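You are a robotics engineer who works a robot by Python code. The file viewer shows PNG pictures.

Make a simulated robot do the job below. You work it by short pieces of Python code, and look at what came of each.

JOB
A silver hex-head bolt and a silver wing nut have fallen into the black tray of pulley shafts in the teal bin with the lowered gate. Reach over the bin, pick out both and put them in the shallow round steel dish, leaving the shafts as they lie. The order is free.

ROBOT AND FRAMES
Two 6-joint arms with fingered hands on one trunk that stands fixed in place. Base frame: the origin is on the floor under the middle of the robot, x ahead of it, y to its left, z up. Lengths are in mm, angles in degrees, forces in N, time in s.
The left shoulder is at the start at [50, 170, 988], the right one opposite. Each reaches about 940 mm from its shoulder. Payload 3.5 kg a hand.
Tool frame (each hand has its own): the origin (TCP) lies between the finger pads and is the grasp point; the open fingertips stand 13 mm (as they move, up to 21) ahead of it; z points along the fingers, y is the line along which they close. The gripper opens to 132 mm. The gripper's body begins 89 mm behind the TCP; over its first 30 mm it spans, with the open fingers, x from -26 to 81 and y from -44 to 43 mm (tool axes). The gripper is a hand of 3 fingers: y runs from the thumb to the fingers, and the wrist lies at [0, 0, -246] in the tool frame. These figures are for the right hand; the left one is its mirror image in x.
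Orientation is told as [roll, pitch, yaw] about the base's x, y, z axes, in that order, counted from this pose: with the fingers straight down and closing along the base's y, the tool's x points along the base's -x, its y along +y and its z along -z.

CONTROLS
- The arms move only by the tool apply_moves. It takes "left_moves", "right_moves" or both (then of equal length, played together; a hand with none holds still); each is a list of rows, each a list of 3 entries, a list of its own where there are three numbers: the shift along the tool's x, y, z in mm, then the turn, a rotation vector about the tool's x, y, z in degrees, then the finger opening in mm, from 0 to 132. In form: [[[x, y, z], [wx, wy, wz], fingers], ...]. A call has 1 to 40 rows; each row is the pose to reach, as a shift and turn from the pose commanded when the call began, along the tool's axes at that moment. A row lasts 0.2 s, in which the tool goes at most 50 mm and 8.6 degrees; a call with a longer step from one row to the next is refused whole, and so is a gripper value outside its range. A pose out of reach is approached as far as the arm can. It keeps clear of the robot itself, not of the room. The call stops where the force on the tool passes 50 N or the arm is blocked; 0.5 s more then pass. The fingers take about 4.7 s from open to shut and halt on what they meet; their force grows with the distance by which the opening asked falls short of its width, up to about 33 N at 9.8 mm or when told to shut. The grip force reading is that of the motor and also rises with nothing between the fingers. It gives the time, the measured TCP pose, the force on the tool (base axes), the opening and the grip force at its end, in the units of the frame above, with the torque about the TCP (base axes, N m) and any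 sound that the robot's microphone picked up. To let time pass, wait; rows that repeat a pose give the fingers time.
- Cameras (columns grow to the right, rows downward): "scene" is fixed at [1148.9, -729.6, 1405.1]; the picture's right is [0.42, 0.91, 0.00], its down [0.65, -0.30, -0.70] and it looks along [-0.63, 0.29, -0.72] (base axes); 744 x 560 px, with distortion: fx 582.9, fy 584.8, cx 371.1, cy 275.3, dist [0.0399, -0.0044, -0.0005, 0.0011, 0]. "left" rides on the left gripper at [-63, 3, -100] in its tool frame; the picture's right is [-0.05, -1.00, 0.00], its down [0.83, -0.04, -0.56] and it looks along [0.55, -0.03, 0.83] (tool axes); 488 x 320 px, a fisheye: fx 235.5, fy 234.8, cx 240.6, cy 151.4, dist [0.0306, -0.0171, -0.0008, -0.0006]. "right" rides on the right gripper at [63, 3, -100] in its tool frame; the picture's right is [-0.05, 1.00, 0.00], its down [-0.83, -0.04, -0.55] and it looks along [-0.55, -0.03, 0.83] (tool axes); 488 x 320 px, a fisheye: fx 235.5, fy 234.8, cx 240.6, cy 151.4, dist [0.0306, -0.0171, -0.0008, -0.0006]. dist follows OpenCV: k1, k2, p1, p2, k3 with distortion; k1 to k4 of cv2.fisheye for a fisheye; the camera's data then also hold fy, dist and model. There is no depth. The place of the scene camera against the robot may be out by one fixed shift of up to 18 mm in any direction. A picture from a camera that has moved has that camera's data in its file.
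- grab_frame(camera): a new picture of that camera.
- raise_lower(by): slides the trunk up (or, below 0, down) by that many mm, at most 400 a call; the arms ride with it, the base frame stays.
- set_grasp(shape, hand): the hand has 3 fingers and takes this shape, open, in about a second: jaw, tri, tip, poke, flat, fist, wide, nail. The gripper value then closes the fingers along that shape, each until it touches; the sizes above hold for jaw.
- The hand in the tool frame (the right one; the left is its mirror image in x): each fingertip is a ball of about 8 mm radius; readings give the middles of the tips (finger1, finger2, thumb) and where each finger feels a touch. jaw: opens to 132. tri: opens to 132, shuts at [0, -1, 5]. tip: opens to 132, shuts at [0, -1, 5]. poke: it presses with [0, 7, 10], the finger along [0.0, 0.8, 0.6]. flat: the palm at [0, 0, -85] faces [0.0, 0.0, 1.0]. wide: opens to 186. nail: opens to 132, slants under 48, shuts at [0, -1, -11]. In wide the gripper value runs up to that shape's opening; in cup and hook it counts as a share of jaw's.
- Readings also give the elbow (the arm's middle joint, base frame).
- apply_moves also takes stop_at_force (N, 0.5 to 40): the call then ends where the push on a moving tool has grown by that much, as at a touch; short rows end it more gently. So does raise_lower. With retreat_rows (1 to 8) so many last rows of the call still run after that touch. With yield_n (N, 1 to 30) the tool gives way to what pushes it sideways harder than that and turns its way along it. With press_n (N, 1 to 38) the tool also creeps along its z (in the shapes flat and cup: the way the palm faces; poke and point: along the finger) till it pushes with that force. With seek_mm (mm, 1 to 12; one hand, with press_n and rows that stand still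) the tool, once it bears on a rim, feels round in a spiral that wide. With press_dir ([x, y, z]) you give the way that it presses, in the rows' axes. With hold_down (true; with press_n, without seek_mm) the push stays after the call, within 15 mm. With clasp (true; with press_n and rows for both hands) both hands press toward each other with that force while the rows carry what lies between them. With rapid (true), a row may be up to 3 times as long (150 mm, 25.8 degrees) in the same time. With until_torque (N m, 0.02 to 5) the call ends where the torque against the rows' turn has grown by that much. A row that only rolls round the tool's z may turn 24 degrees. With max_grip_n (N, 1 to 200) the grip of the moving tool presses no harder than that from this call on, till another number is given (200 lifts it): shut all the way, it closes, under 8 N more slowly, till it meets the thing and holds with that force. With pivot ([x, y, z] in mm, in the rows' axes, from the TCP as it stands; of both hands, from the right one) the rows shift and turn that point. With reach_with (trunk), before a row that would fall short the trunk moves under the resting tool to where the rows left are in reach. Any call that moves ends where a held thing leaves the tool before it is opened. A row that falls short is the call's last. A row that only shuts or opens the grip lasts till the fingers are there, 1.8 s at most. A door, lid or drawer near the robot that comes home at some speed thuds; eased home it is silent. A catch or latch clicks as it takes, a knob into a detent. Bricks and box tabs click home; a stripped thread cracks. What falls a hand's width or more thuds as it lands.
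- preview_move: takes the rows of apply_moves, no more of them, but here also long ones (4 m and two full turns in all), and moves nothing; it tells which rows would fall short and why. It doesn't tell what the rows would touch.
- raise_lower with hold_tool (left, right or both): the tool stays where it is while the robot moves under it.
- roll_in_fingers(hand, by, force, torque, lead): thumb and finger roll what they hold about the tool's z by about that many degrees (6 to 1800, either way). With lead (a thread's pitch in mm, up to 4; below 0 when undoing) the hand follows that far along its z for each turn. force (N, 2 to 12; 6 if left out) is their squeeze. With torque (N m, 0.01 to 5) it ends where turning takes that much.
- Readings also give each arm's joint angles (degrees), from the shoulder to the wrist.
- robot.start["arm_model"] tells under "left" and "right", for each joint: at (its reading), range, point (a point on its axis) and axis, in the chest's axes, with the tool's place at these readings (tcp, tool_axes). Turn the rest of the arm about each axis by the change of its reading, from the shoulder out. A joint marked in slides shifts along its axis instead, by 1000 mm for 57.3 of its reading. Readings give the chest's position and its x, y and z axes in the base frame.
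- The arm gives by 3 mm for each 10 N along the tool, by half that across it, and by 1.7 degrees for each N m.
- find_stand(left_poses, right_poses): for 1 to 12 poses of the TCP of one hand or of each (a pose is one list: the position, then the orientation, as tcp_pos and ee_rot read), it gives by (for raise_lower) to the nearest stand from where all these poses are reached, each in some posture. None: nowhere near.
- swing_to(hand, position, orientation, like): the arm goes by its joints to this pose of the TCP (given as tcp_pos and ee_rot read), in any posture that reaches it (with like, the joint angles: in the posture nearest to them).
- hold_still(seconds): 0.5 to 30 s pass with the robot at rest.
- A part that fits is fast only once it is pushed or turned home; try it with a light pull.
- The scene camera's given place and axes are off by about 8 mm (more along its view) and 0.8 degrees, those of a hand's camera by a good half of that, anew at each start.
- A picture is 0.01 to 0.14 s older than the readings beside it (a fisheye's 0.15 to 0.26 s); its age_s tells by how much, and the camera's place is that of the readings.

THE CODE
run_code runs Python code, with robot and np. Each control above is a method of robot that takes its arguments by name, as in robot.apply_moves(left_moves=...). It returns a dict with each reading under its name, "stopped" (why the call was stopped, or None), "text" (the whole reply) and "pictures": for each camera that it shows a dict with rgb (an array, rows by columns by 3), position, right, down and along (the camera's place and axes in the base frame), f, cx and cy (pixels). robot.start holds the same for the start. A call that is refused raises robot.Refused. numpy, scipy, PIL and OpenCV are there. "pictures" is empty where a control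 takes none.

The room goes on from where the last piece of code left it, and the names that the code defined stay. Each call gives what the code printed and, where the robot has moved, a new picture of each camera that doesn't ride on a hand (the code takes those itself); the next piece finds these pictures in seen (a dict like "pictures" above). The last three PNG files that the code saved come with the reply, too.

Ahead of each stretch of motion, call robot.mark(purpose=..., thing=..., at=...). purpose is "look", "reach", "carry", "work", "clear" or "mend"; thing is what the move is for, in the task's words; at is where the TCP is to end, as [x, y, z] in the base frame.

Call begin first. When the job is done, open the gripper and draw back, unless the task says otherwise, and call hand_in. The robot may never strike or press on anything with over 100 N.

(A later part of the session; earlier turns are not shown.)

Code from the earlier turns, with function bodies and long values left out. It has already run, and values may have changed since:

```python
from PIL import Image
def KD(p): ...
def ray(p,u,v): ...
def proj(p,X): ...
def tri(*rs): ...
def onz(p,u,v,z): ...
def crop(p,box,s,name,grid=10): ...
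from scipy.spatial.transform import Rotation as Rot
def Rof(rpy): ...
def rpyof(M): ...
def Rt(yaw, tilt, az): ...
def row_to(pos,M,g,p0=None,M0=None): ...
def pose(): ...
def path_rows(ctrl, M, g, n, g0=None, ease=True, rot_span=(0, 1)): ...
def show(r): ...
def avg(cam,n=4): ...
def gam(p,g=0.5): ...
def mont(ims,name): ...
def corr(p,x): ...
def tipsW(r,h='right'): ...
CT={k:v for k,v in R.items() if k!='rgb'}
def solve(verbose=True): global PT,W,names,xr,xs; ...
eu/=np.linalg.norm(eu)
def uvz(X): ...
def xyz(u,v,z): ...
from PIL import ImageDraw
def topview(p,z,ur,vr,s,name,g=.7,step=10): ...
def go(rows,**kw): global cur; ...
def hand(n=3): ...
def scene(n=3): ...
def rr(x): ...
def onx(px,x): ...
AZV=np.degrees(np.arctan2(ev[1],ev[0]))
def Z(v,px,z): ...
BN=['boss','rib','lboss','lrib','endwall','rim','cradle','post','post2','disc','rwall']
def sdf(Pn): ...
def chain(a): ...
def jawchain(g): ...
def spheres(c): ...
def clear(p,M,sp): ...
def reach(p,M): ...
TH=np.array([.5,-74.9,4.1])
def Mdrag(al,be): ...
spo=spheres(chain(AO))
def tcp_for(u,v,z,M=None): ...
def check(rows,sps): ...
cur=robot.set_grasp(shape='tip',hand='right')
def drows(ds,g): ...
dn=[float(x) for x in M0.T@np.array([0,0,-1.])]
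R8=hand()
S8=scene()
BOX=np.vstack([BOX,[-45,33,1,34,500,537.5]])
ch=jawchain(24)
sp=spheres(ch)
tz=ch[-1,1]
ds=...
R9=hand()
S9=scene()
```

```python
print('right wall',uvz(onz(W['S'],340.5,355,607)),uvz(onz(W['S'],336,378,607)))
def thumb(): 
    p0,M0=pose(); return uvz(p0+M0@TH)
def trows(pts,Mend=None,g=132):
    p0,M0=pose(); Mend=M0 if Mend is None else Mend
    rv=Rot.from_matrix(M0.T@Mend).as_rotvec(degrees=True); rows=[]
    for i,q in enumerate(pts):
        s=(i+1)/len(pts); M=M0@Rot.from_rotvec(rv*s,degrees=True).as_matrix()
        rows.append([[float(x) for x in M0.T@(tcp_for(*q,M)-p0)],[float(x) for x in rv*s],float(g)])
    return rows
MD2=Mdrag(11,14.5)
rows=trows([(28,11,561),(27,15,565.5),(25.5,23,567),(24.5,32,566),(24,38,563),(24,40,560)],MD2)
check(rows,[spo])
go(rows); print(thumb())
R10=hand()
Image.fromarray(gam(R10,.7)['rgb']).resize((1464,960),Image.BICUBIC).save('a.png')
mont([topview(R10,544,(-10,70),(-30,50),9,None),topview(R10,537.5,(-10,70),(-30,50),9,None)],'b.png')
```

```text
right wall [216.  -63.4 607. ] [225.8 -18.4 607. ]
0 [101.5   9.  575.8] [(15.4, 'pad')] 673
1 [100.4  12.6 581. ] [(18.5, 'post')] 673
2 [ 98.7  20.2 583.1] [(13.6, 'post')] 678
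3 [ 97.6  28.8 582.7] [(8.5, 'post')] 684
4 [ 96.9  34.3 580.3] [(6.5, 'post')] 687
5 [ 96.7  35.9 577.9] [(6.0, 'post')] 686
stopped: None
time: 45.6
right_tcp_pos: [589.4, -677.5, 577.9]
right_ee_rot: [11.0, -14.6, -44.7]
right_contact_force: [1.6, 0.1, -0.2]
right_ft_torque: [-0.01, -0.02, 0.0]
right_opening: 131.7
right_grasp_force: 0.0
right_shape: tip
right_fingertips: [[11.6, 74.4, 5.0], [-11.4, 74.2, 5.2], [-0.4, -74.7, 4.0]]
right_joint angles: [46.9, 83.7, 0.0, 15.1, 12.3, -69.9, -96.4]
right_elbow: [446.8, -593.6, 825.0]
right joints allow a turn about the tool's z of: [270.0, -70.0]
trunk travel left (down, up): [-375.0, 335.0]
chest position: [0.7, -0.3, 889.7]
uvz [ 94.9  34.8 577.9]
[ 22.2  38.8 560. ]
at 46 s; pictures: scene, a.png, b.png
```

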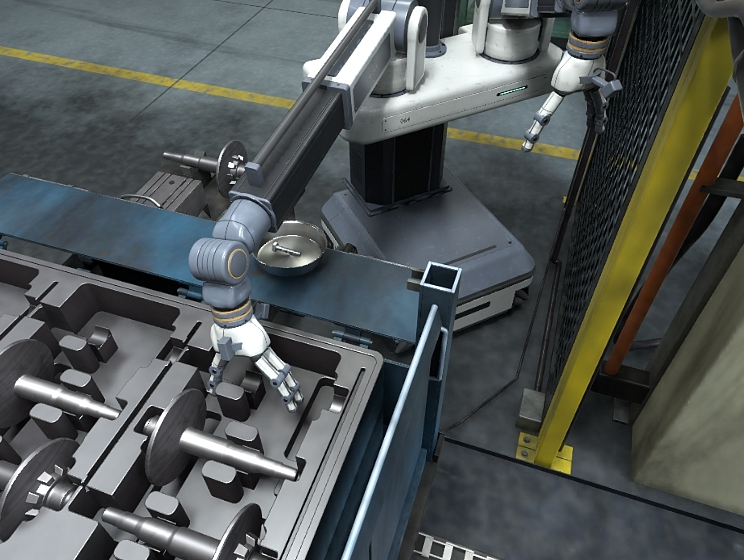

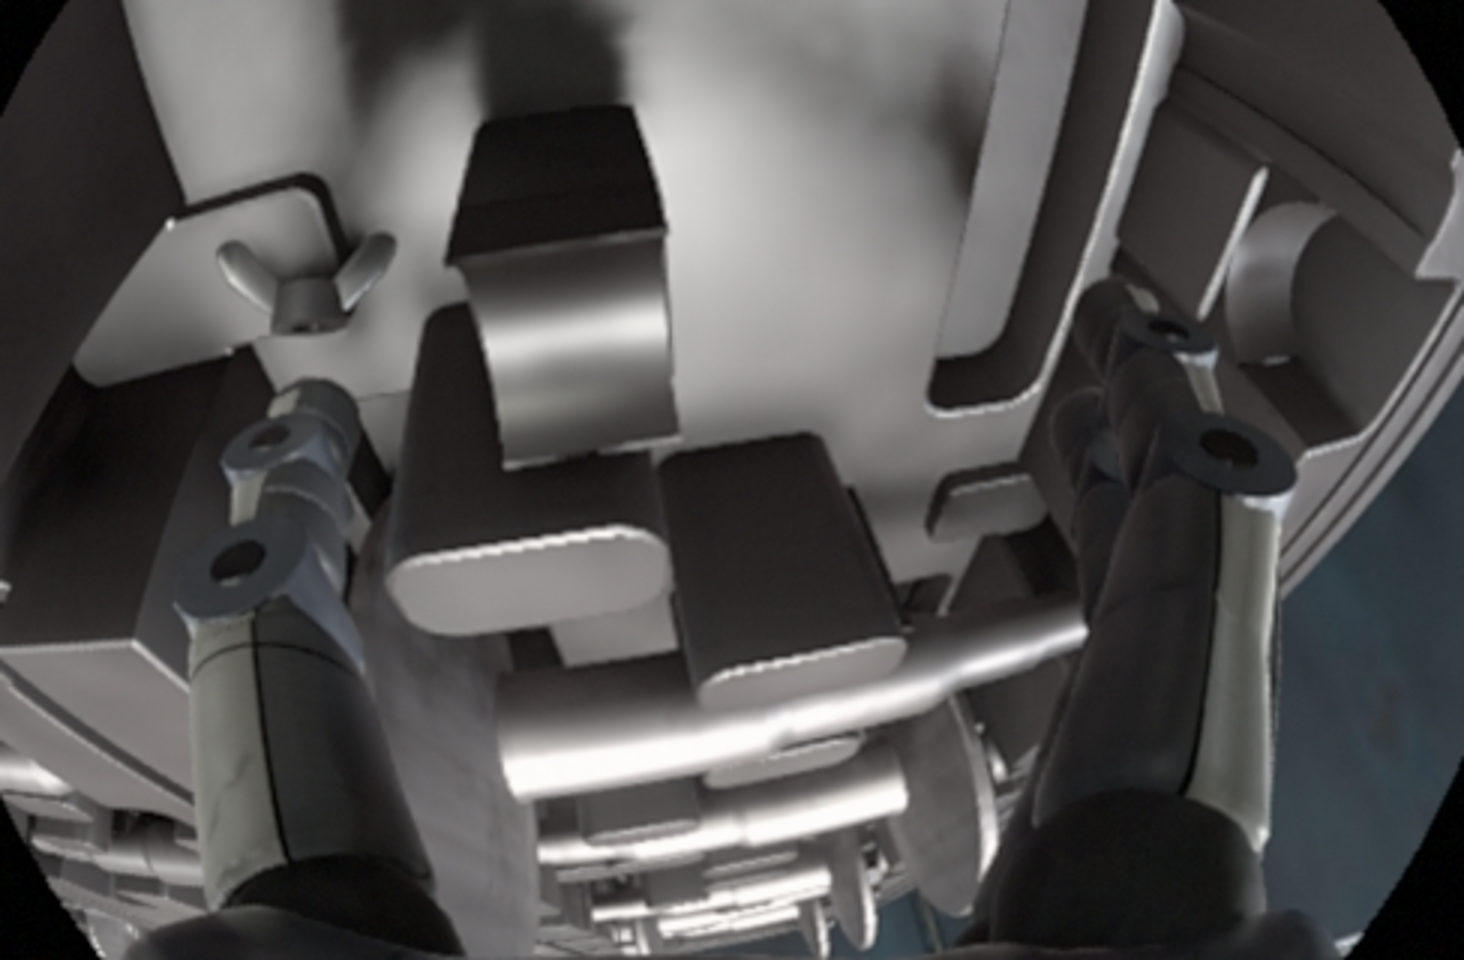

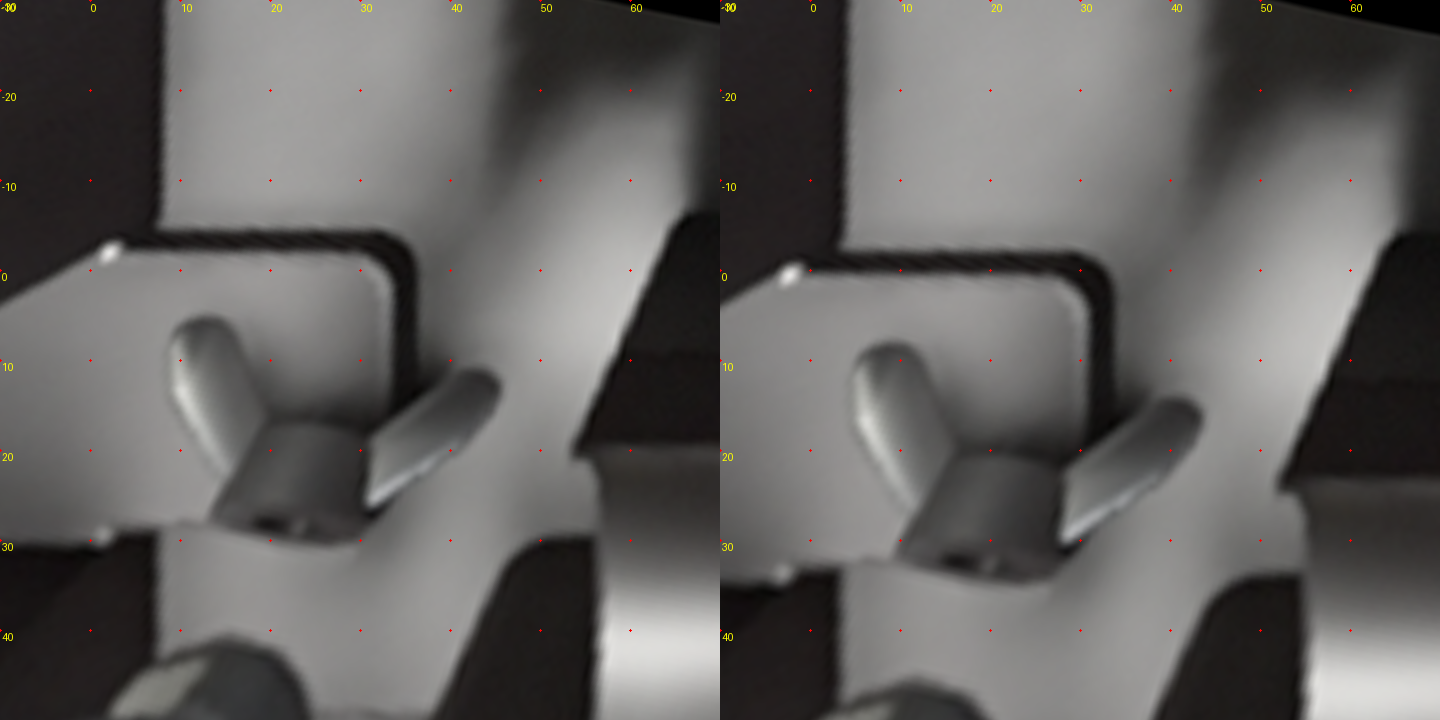

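```python
def tool_from_cam(p):
    C=np.stack([p['right'],p['down'],p['along']],1); T_=corr(CT,xr); Ct=np.stack([T_['right'],T_['down'],T_['along']],1)
    M=C@Ct.T; return p['position']-M@T_['position'],M
def thumbc(p):
    q,M=tool_from_cam(p); return uvz(q+M@TH)
def look(z=541,ur=(-10,100),vr=(-70,50)):
    p=hand(); t=thumbc(p); print('thumb by camera',t,'cam',uvz(p['position']))
    im=topview(p,z,ur,vr,8,None); d=ImageDraw.Draw(im); x,y=(t[0]-ur[0])*8,(t[1]-vr[0])*8; d.ellipse([x-74,y-74,x+74,y+74],outline='cyan')
    im.save('b.png'); Image.fromarray(gam(p,.7)['rgb']).resize((1464,960),Image.BICUBIC).save('a.png'); return p
t=thumbc(R10); print(t)
pts=[(21.5,39.5,555),(21,39.5,550.5),(21.2,38,548.7),(21.7,35,548.5),(22.3,31,548.5),(22.9,27,548.5),(23.5,23,548.5),(24.1,19,548.5),(24.5,16,548.5)]
go(drows([np.array(q)-t for q in pts],132),stop_at_force=4)
R11=look(543)
```

```text
[ 23.7  38.4 561. ]
stopped: None
time: 47.9
right_tcp_pos: [576.3, -661.1, 565.5]
right_ee_rot: [11.0, -14.7, -44.7]
right_contact_force: [0.2, 0.2, -0.2]
right_ft_torque: [0.04, -0.02, 0.01]
right_opening: 131.7
right_grasp_force: 0.1
right_shape: tip
right_fingertips: [[11.6, 74.4, 5.0], [-11.4, 74.2, 5.2], [-0.4, -74.7, 4.0]]
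right_joint angles: [46.9, 82.4, 0.0, 13.9, 12.4, -68.7, -96.8]
right_elbow: [431.2, -581.9, 815.0]
right joints allow a turn about the tool's z of: [270.0, -70.0]
trunk travel left (down, up): [-375.0, 335.0]
chest position: [0.7, -0.3, 889.7]
uvz [ 97.4  13.9 565.5]
thumb by camera [ 23.7  17.6 548.5] cam [ 82.7 -68.5 649.4]
at 48 s; pictures: scene, b.png, a.png
```

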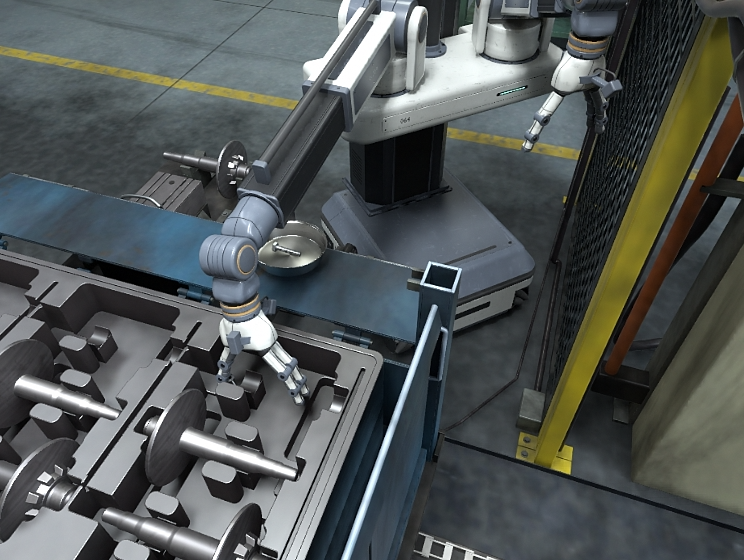

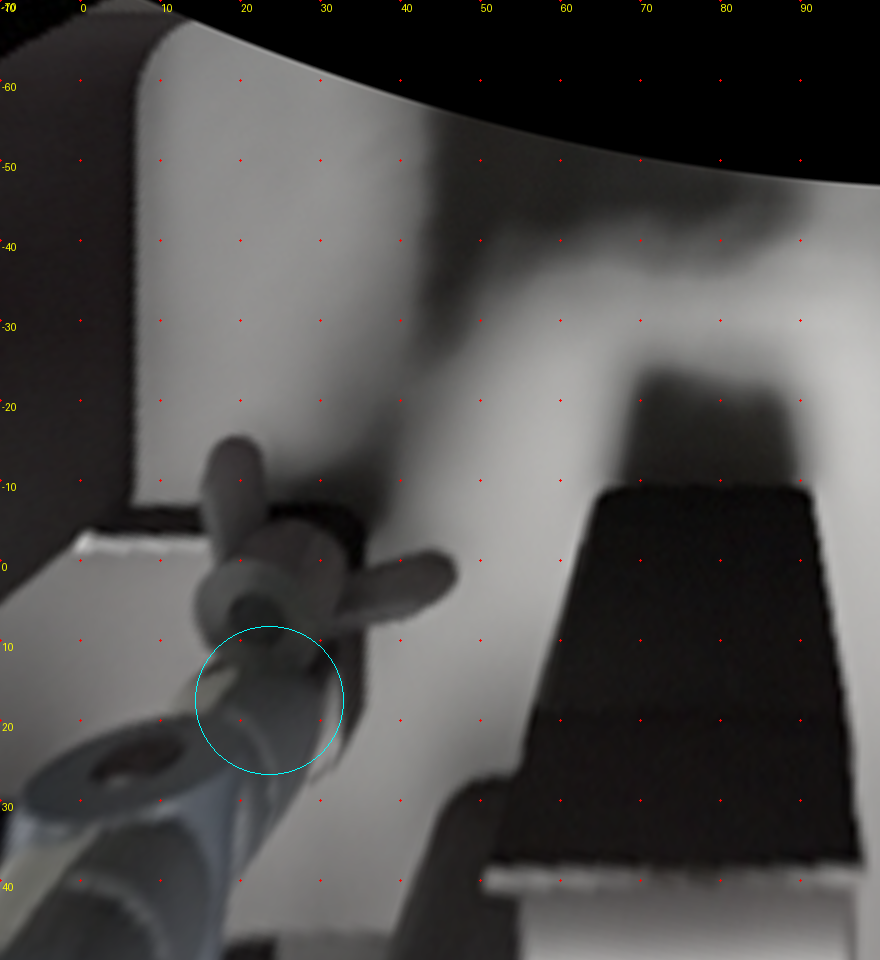

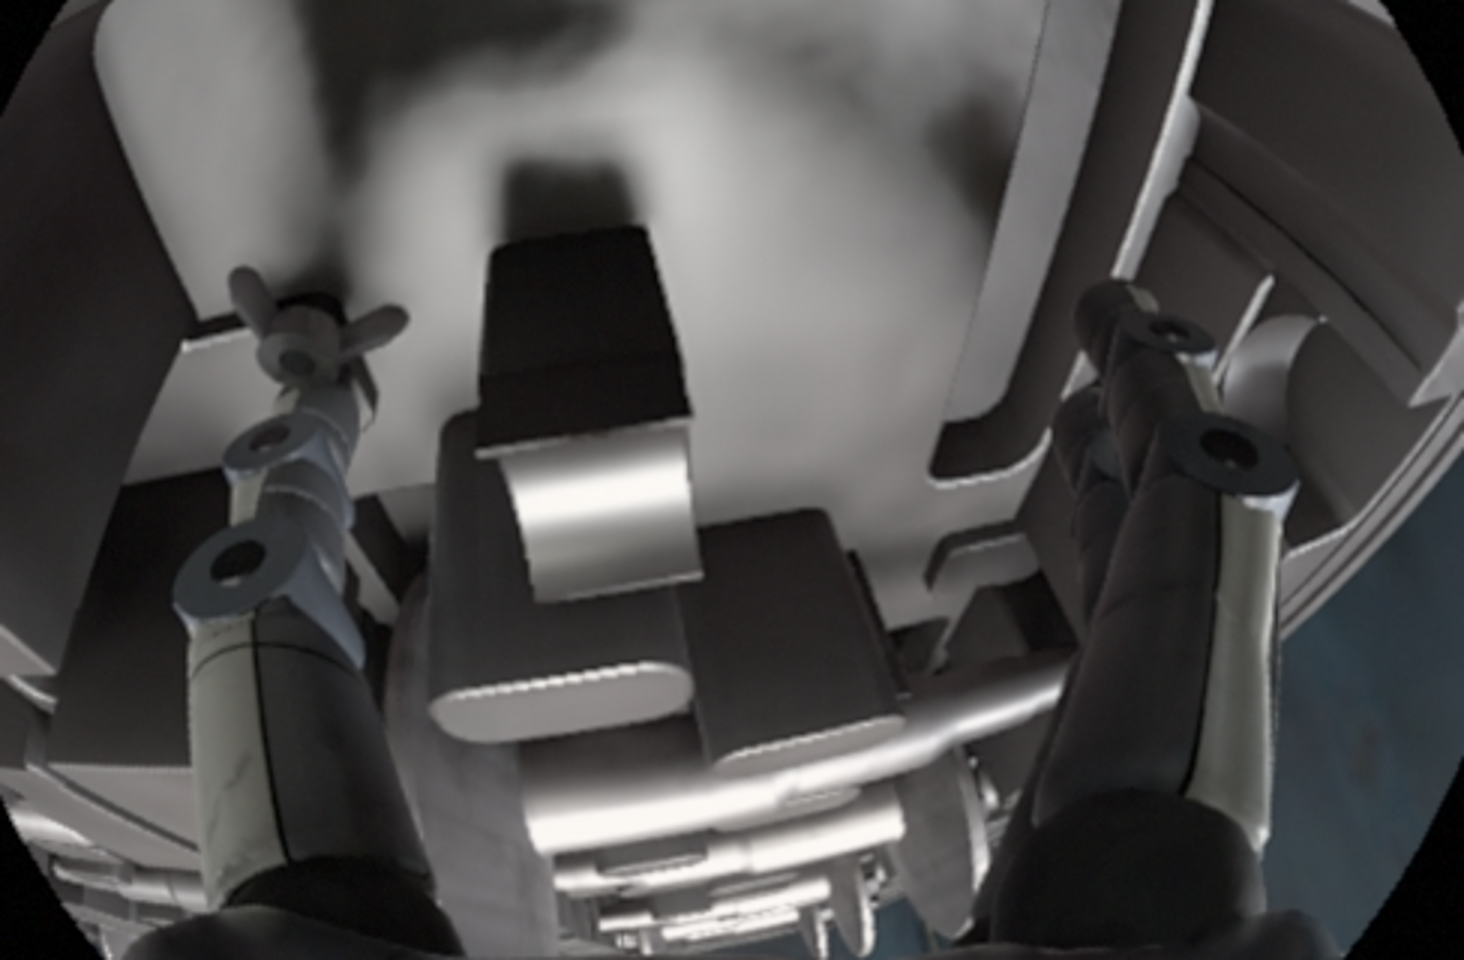

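```python
go(drows([(.45*s,-.89*s,0) for s in (1.5,3.5,5.5,8,11)],132),stop_at_force=4)
R12=look(540)
```

```text
stopped: None
time: 49.4
right_tcp_pos: [572.1, -650.0, 565.4]
right_ee_rot: [11.0, -14.7, -44.7]
right_contact_force: [-0.4, -0.5, 1.0]
right_ft_torque: [-0.01, 0.02, 0.0]
right_opening: 131.7
right_grasp_force: 0.1
right_shape: tip
right_fingertips: [[11.6, 74.4, 5.0], [-11.4, 74.2, 5.2], [-0.4, -74.7, 4.0]]
right_joint angles: [46.5, 82.3, 0.0, 13.3, 12.3, -68.4, -96.4]
right_elbow: [428.2, -569.9, 815.2]
right joints allow a turn about the tool's z of: [270.0, -70.0]
trunk travel left (down, up): [-375.0, 335.0]
chest position: [0.7, -0.2, 889.7]
uvz [102.4   3.2 565.4]
thumb by camera [ 29.9   7.6 548.6] cam [ 88.8 -78.7 649.3]
at 49 s; pictures: scene, b.png, a.png
```

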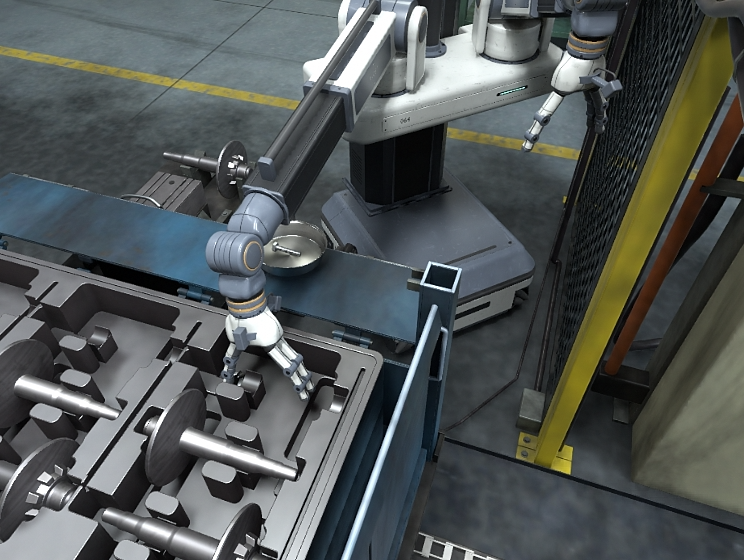

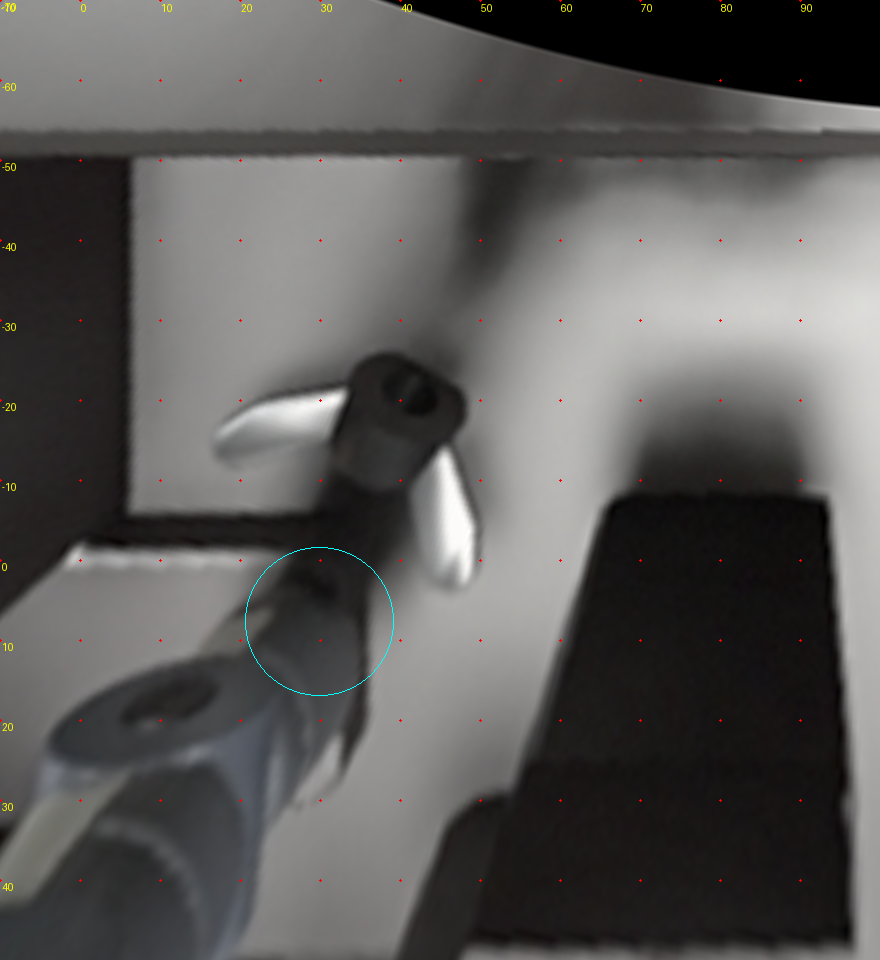

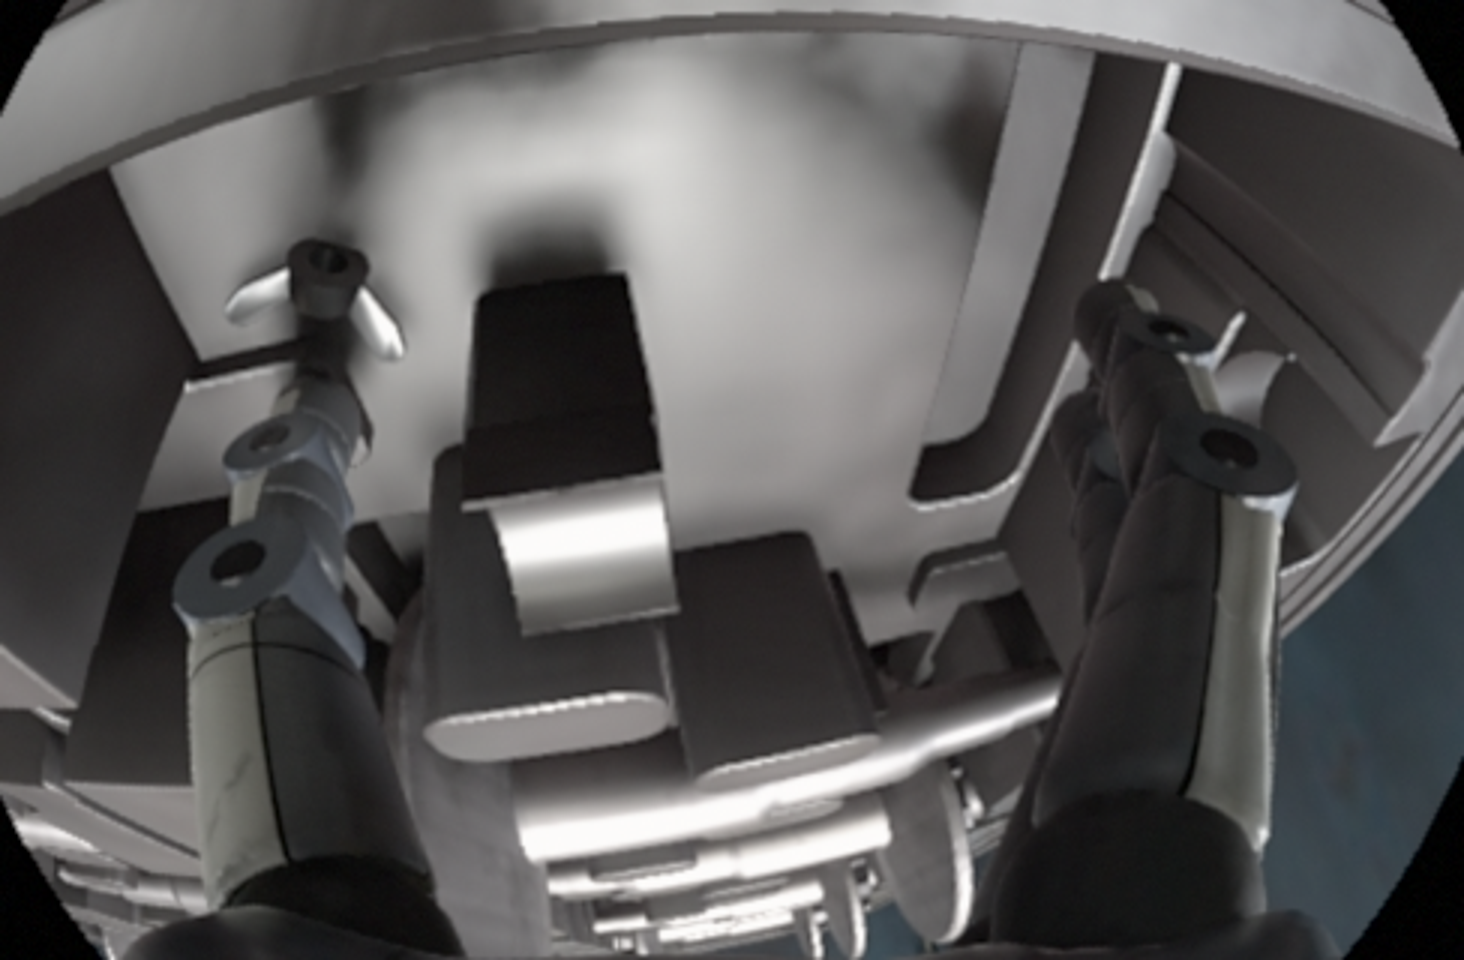

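```python
for yaw in range(15,-60,-10):
    best=[]
    for u in range(30,80,2):
        for v in range(-40,-6,2):
            for t in range(0,15):
                M=Rt(yaw,t,AZV); p=xyz(u,v,541.5)-tz*M[:,2]
                if reach(p,M)<695: break
            c=clear(p,M,sp); best.append((c[0],u,v,t,c[1]))
    best.sort(reverse=True); print(yaw,best[:3])
off=thumb()-thumbc(R12); print(off)
pts=[(30.5,5,548.8),(31.2,2,548.8),(31.7,-1,548.6),(31.8,-3.5,547.8),(31.3,-5.8,546),(30.2,-8,544.3),(28.8,-10,543.7),(27.8,-12,543.5),(27.8,-13.5,543.5)]
rows=trows([np.array(q)+off for q in pts],Mdrag(11,2.5)); check(rows,[spo])
go(rows,stop_at_force=4)
R13=look(540)
```

```text
15 [(5.1, 58, -8, 3, 'cradle'), (5.1, 58, -10, 2, 'cradle'), (5.1, 58, -12, 2, 'cradle')]
5 [(5.3, 60, -10, 2, 'pad'), (5.3, 60, -12, 2, 'pad'), (5.2, 60, -14, 1, 'pad')]
-5 [(5.7, 62, -18, 0, 'pad'), (5.3, 62, -16, 1, 'pad'), (5.2, 62, -20, 0, 'rim')]
-15 [(7.6, 64, -22, 0, 'rim'), (7.6, 62, -22, 0, 'rim'), (7.3, 64, -20, 0, 'cradle')]
-25 [(8.8, 70, -26, 0, 'rim'), (8.8, 68, -26, 0, 'rim'), (8.8, 66, -26, 0, 'rim')]
-35 [(10.0, 78, -30, 0, 'cradle'), (9.5, 76, -30, 0, 'cradle'), (9.3, 74, -30, 0, 'cradle')]
-45 [(11.2, 78, -36, 0, 'rim'), (11.2, 76, -36, 0, 'rim'), (11.2, 74, -36, 0, 'rim')]
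-55 [(11.2, 78, -40, 0, 'rim'), (10.9, 76, -40, 0, 'cradle'), (10.1, 78, -38, 0, 'cradle')]
[-0.3 -0.4 -1. ]
0 [103.    0.9 565.7] [(2.2, 'pad')] 657
1 [103.7  -1.7 565.8] [(2.2, 'pad')] 660
2 [104.2  -4.3 565.7] [(2.2, 'pad')] 663
3 [104.3  -6.3 564.9] [(2.2, 'pad')] 667
4 [103.8  -8.2 563.2] [(1.8, 'pad')] 670
5 [102.7 -10.  561.5] [(2.2, 'pad')] 674
6 [101.3 -11.6 561. ] [(3.5, 'pad')] 679
7 [100.3 -13.2 560.8] [(5.2, 'pad')] 683
8 [100.3 -14.3 560.8] [(6.5, 'pad')] 687
stopped: None
time: 51.9
right_tcp_pos: [558.4, -638.8, 560.5]
right_ee_rot: [11.0, -2.0, -44.3]
right_contact_force: [0.3, 0.0, -0.6]
right_ft_torque: [0.01, 0.0, 0.04]
right_opening: 131.7
right_grasp_force: 0.2
right_shape: tip
right_fingertips: [[11.6, 74.4, 5.0], [-11.4, 74.2, 5.2], [-0.4, -74.7, 4.0]]
right_joint angles: [46.6, 82.9, 0.0, 15.3, 11.2, -81.4, -94.0]
right_elbow: [449.3, -593.9, 816.0]
right joints allow a turn about the tool's z of: [260.0, -70.0]
trunk travel left (down, up): [-375.0, 335.0]
chest position: [0.7, -0.3, 889.7]
uvz [100.7 -14.5 560.5]
thumb by camera [ 27.4 -13.8 543.4] cam [ 85.5 -76.6 660.7]
at 52 s; pictures: scene, b.png, a.png
```

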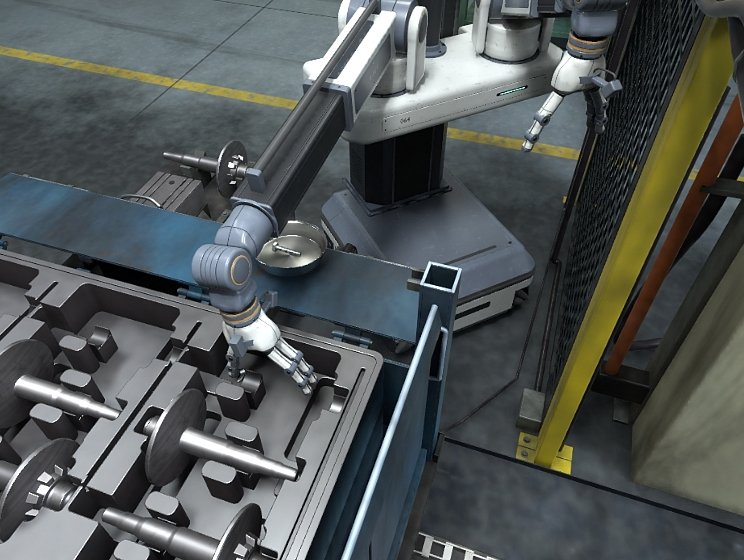

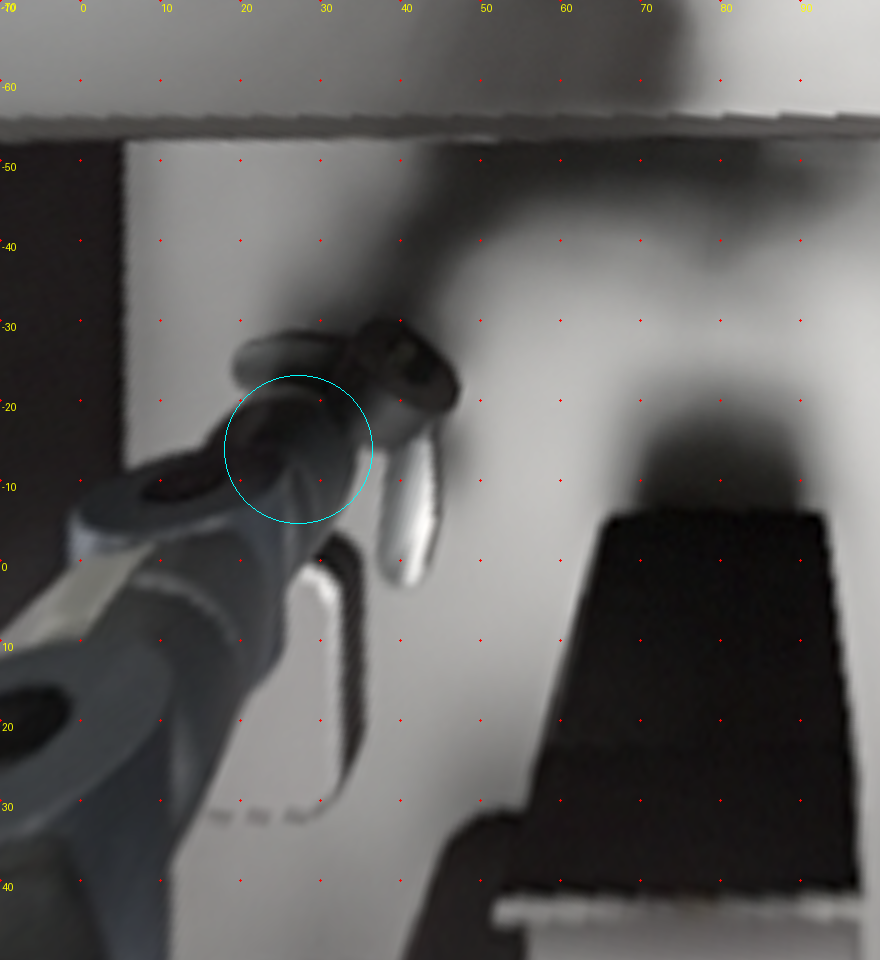

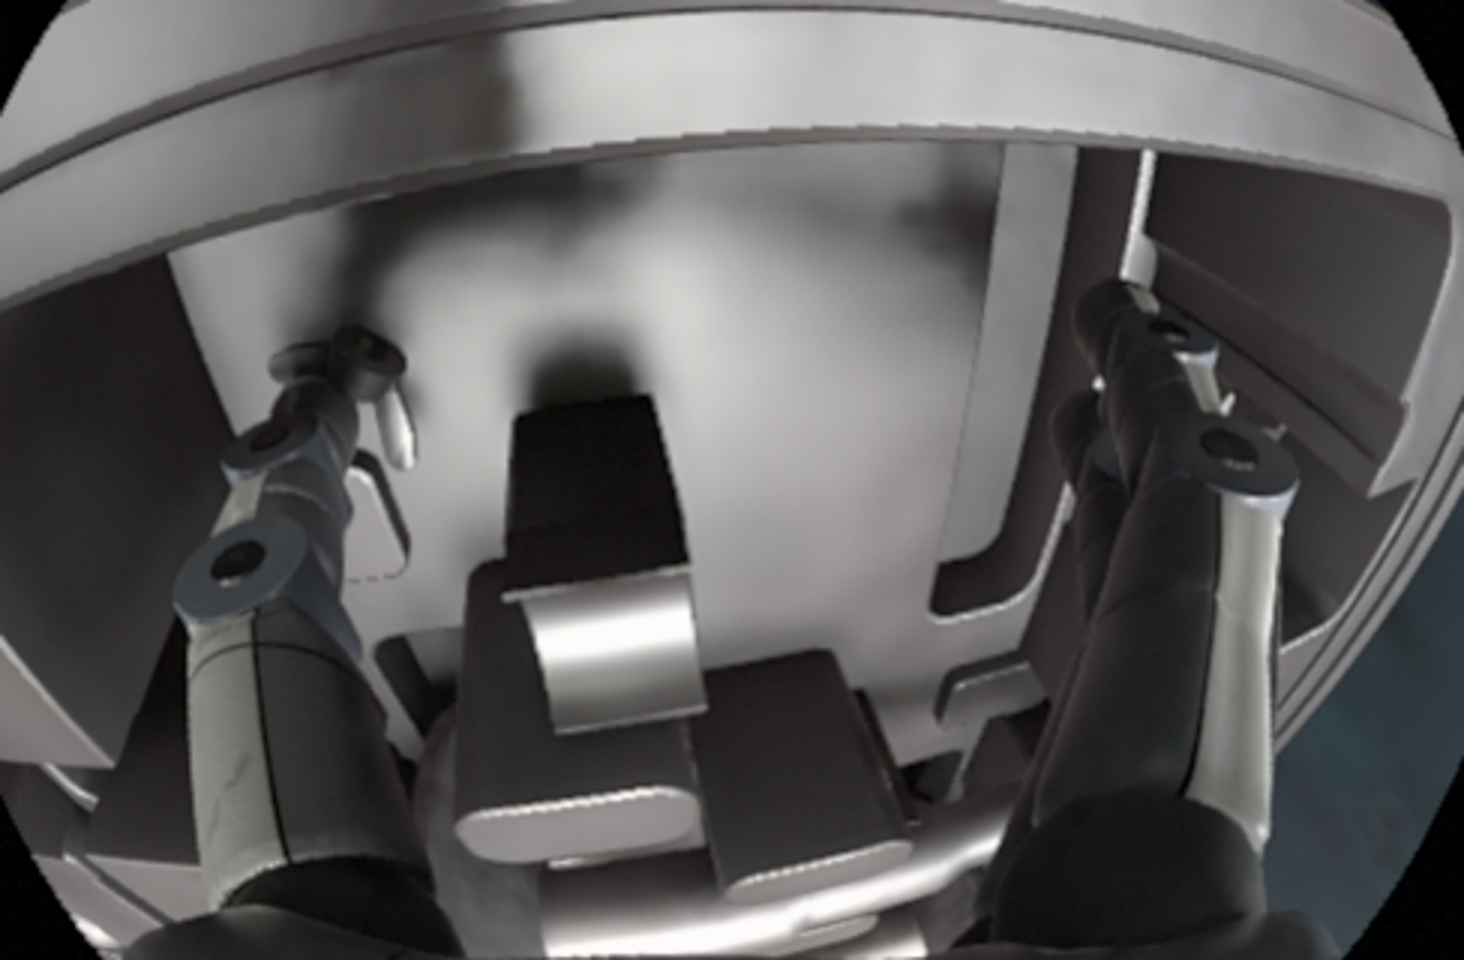

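```python
t=thumbc(R13)
pts=[(27.7,-15.5,543.2),(28.4,-17.5,543),(29.8,-19.5,543),(32,-21.2,543),(35,-22.6,543),(38,-23.7,543),(41,-24.6,543)]
go(drows([np.array(q)-t for q in pts],132),stop_at_force=4)
R14=look(540)
```

```text
stopped: None
time: 54.0
right_tcp_pos: [561.1, -621.6, 561.3]
right_ee_rot: [11.0, -2.2, -44.3]
right_contact_force: [-0.3, 0.1, -0.2]
right_ft_torque: [-0.01, 0.03, 0.0]
right_opening: 131.7
right_grasp_force: 0.2
right_shape: tip
right_fingertips: [[11.6, 74.4, 5.0], [-11.4, 74.2, 5.2], [-0.4, -74.7, 4.0]]
right_joint angles: [45.4, 82.8, 0.0, 14.7, 11.2, -80.9, -92.9]
right_elbow: [450.4, -581.2, 816.8]
right joints allow a turn about the tool's z of: [260.0, -80.0]
trunk travel left (down, up): [-375.0, 335.0]
chest position: [0.8, -0.2, 889.7]
uvz [114.9 -24.6 561.3]
thumb by camera [ 41.9 -24.5 543. ] cam [100.5 -87.3 660. ]
at 54 s; pictures: scene, b.png, a.png
```

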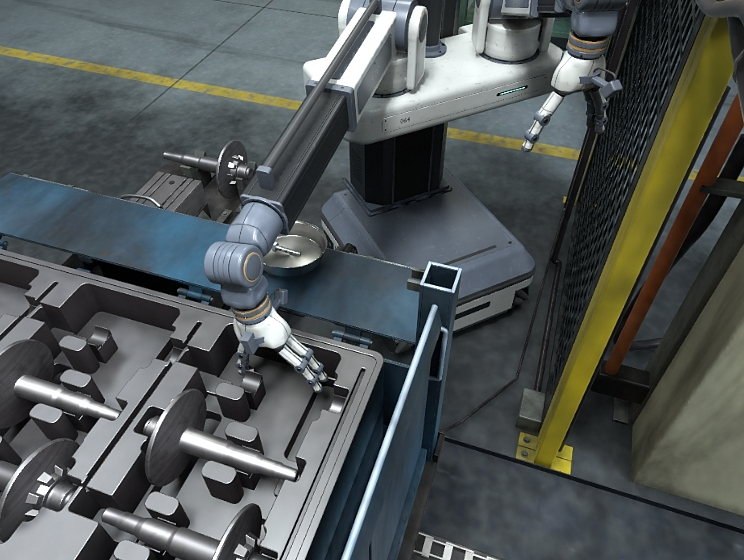

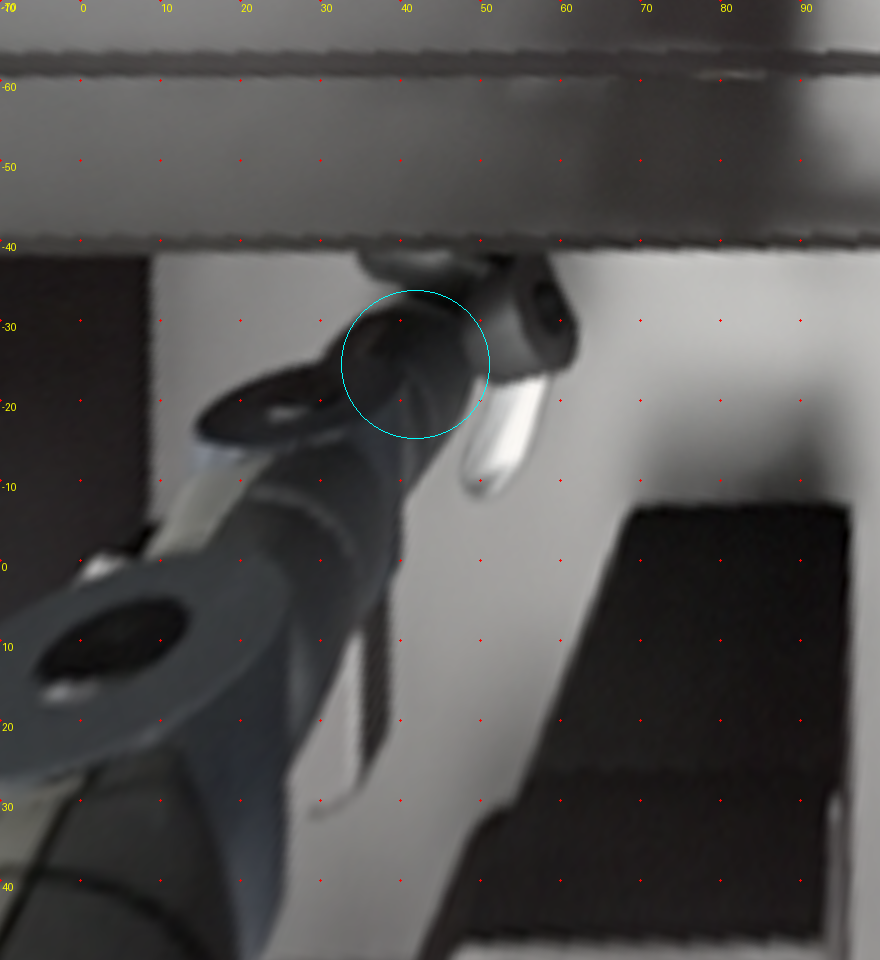

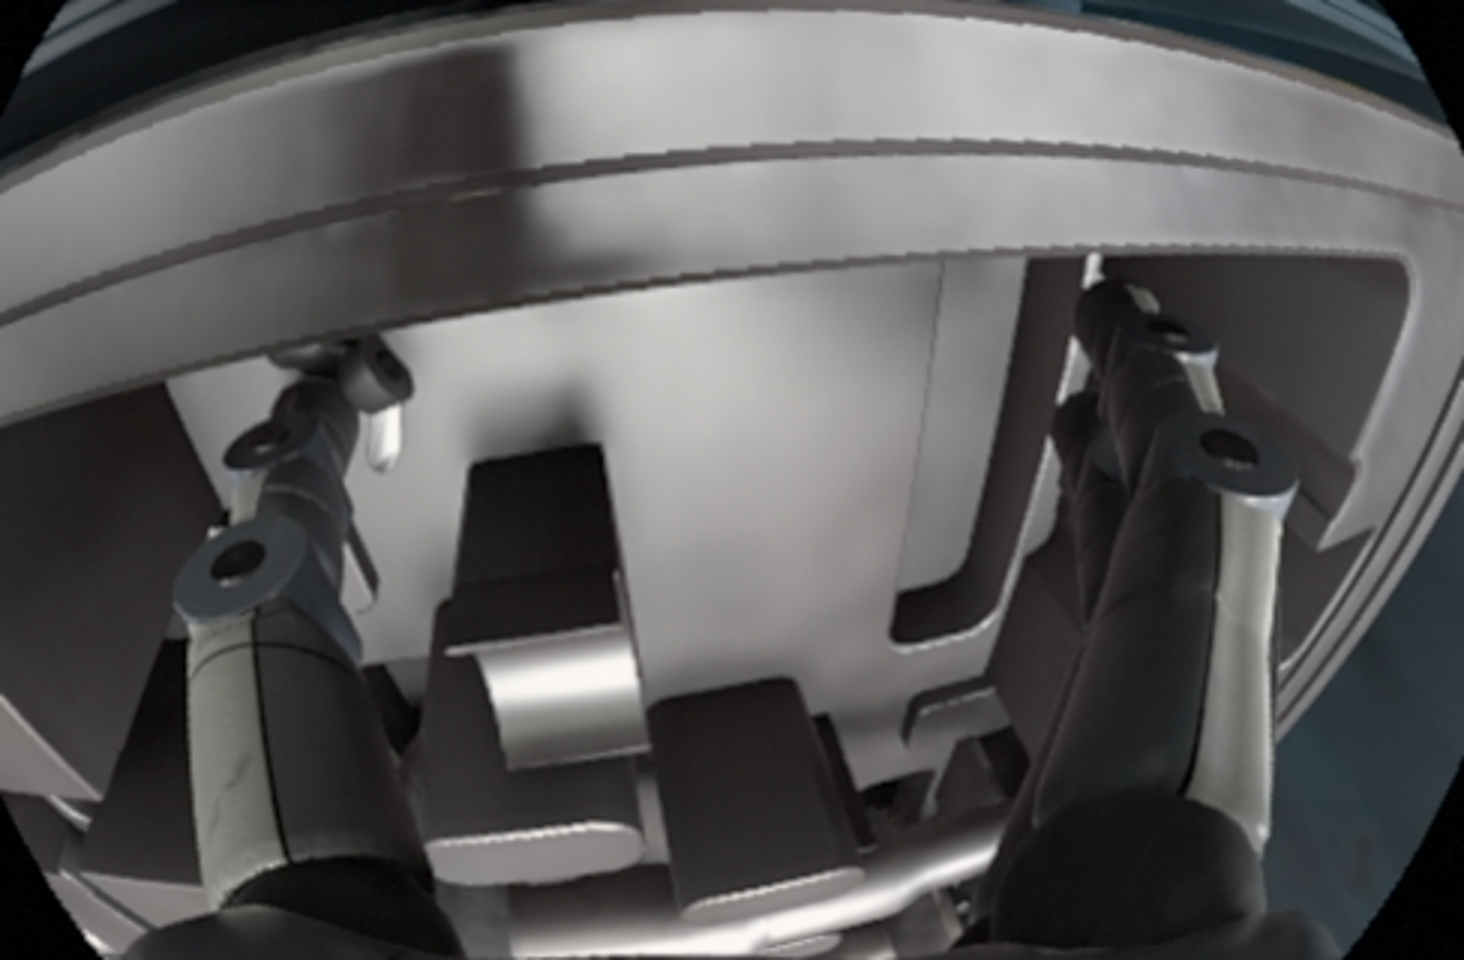

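```python
go(drows([(1.5,-1.7,0),(4,-3.2,0),(6.8,-4.3,0),(9.3,-5,0)],132),stop_at_force=4)
N=xyz(62.5,-32,0); MG=Rof([0,0,-36])
robot.mark(purpose='reach',thing='silver wing nut',at=[float(N[0]),float(N[1]),551.])
p0,M0=pose(); rv=Rot.from_matrix(M0.T@MG).as_rotvec(degrees=True); rows=[]; n=22
for i in range(1,n+1):
    s=np.clip((i-2)/(n-2),0,1); lift=19*min(1,i/3)
    p=p0*(1-s)+(N+[0,0,572])*s+np.array([0,0,lift*(1-s**2)])-2*eu*(1-s)*min(1,i/2)
    g=132+(28-132)*s; M=M0@Rot.from_rotvec(rv*s,degrees=True).as_matrix(); c=jawchain(g)
    rows.append([[float(x) for x in M0.T@(p-p0)],[float(x) for x in rv*s],float(g)])
    if i%3==0: print(uvz(p+M@[0,-c[-1,0],c[-1,1]]),clear(p,M,spheres(c))[:2],round(reach(p,M)))
if not cur['stopped']:
    go(rows)
    R15=hand(5); S15=scene()
    Image.fromarray(gam(R15,.7)['rgb']).resize((1464,960),Image.BICUBIC).save('a.png')
    mont([topview(R15,540,(-10,110),(-70,20),6,None),topview(S15,538,(-10,110),(-70,20),6,None)],'b.png')
    print([uvz(t) for t in tipsW(cur)])
```

```text
stopped: None
time: 55.2
right_tcp_pos: [563.0, -611.2, 560.3]
right_ee_rot: [11.0, -2.2, -44.3]
right_contact_force: [-0.1, 0.1, -0.1]
right_ft_torque: [0.0, 0.0, -0.03]
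right_opening: 131.7
right_grasp_force: 0.1
right_shape: tip
right_fingertips: [[11.6, 74.4, 5.0], [-11.4, 74.2, 5.2], [-0.4, -74.7, 4.0]]
right_joint angles: [44.7, 82.7, 0.0, 14.4, 11.2, -80.6, -92.2]
right_elbow: [451.4, -569.4, 814.8]
right joints allow a turn about the tool's z of: [260.0, -80.0]
trunk travel left (down, up): [-375.0, 335.0]
chest position: [0.7, -0.2, 889.7]
uvz [123.6 -30.6 560.3]
[ 48.8 -29.1 562.7] (14.5, 'rim') 670
[ 47.6 -28.1 564.3] (13.3, 'rim') 672
[ 46.4 -27.5 565.3] (12.3, 'rim') 673
[ 45.  -27.2 565.7] (11.5, 'rim') 674
[ 43.6 -27.3 565.5] (10.9, 'rim') 675
[ 42.2 -27.7 564.6] (10.5, 'rim') 676
[ 40.8 -28.3 563. ] (10.3, 'rim') 678
stopped: None
time: 60.1
right_tcp_pos: [519.7, -654.4, 572.4]
right_ee_rot: [0.1, 0.3, -35.9]
right_contact_force: [0.7, 0.7, 0.5]
right_ft_torque: [0.04, -0.02, 0.02]
right_opening: 31.8
right_grasp_force: 1.0
right_shape: tip
right_fingertips: [[12.2, 22.5, 4.9], [-12.0, 22.4, 5.9], [-0.2, -24.4, 3.6]]
right_joint angles: [45.9, 84.1, 0.0, 14.8, 0.1, -84.3, -100.1]
right_elbow: [450.2, -584.9, 830.1]
right joints allow a turn about the tool's z of: [270.0, -70.0]
trunk travel left (down, up): [-375.0, 335.0]
chest position: [0.7, -0.3, 889.7]
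uvz [ 62.4 -31.1 572.4]
[array([ 82.8, -46.6, 567.6]), array([ 86.4, -22.6, 566.5]), array([ 38.4, -27.2, 568.8])]
at 60 s; pictures: scene, a.png, b.png
```

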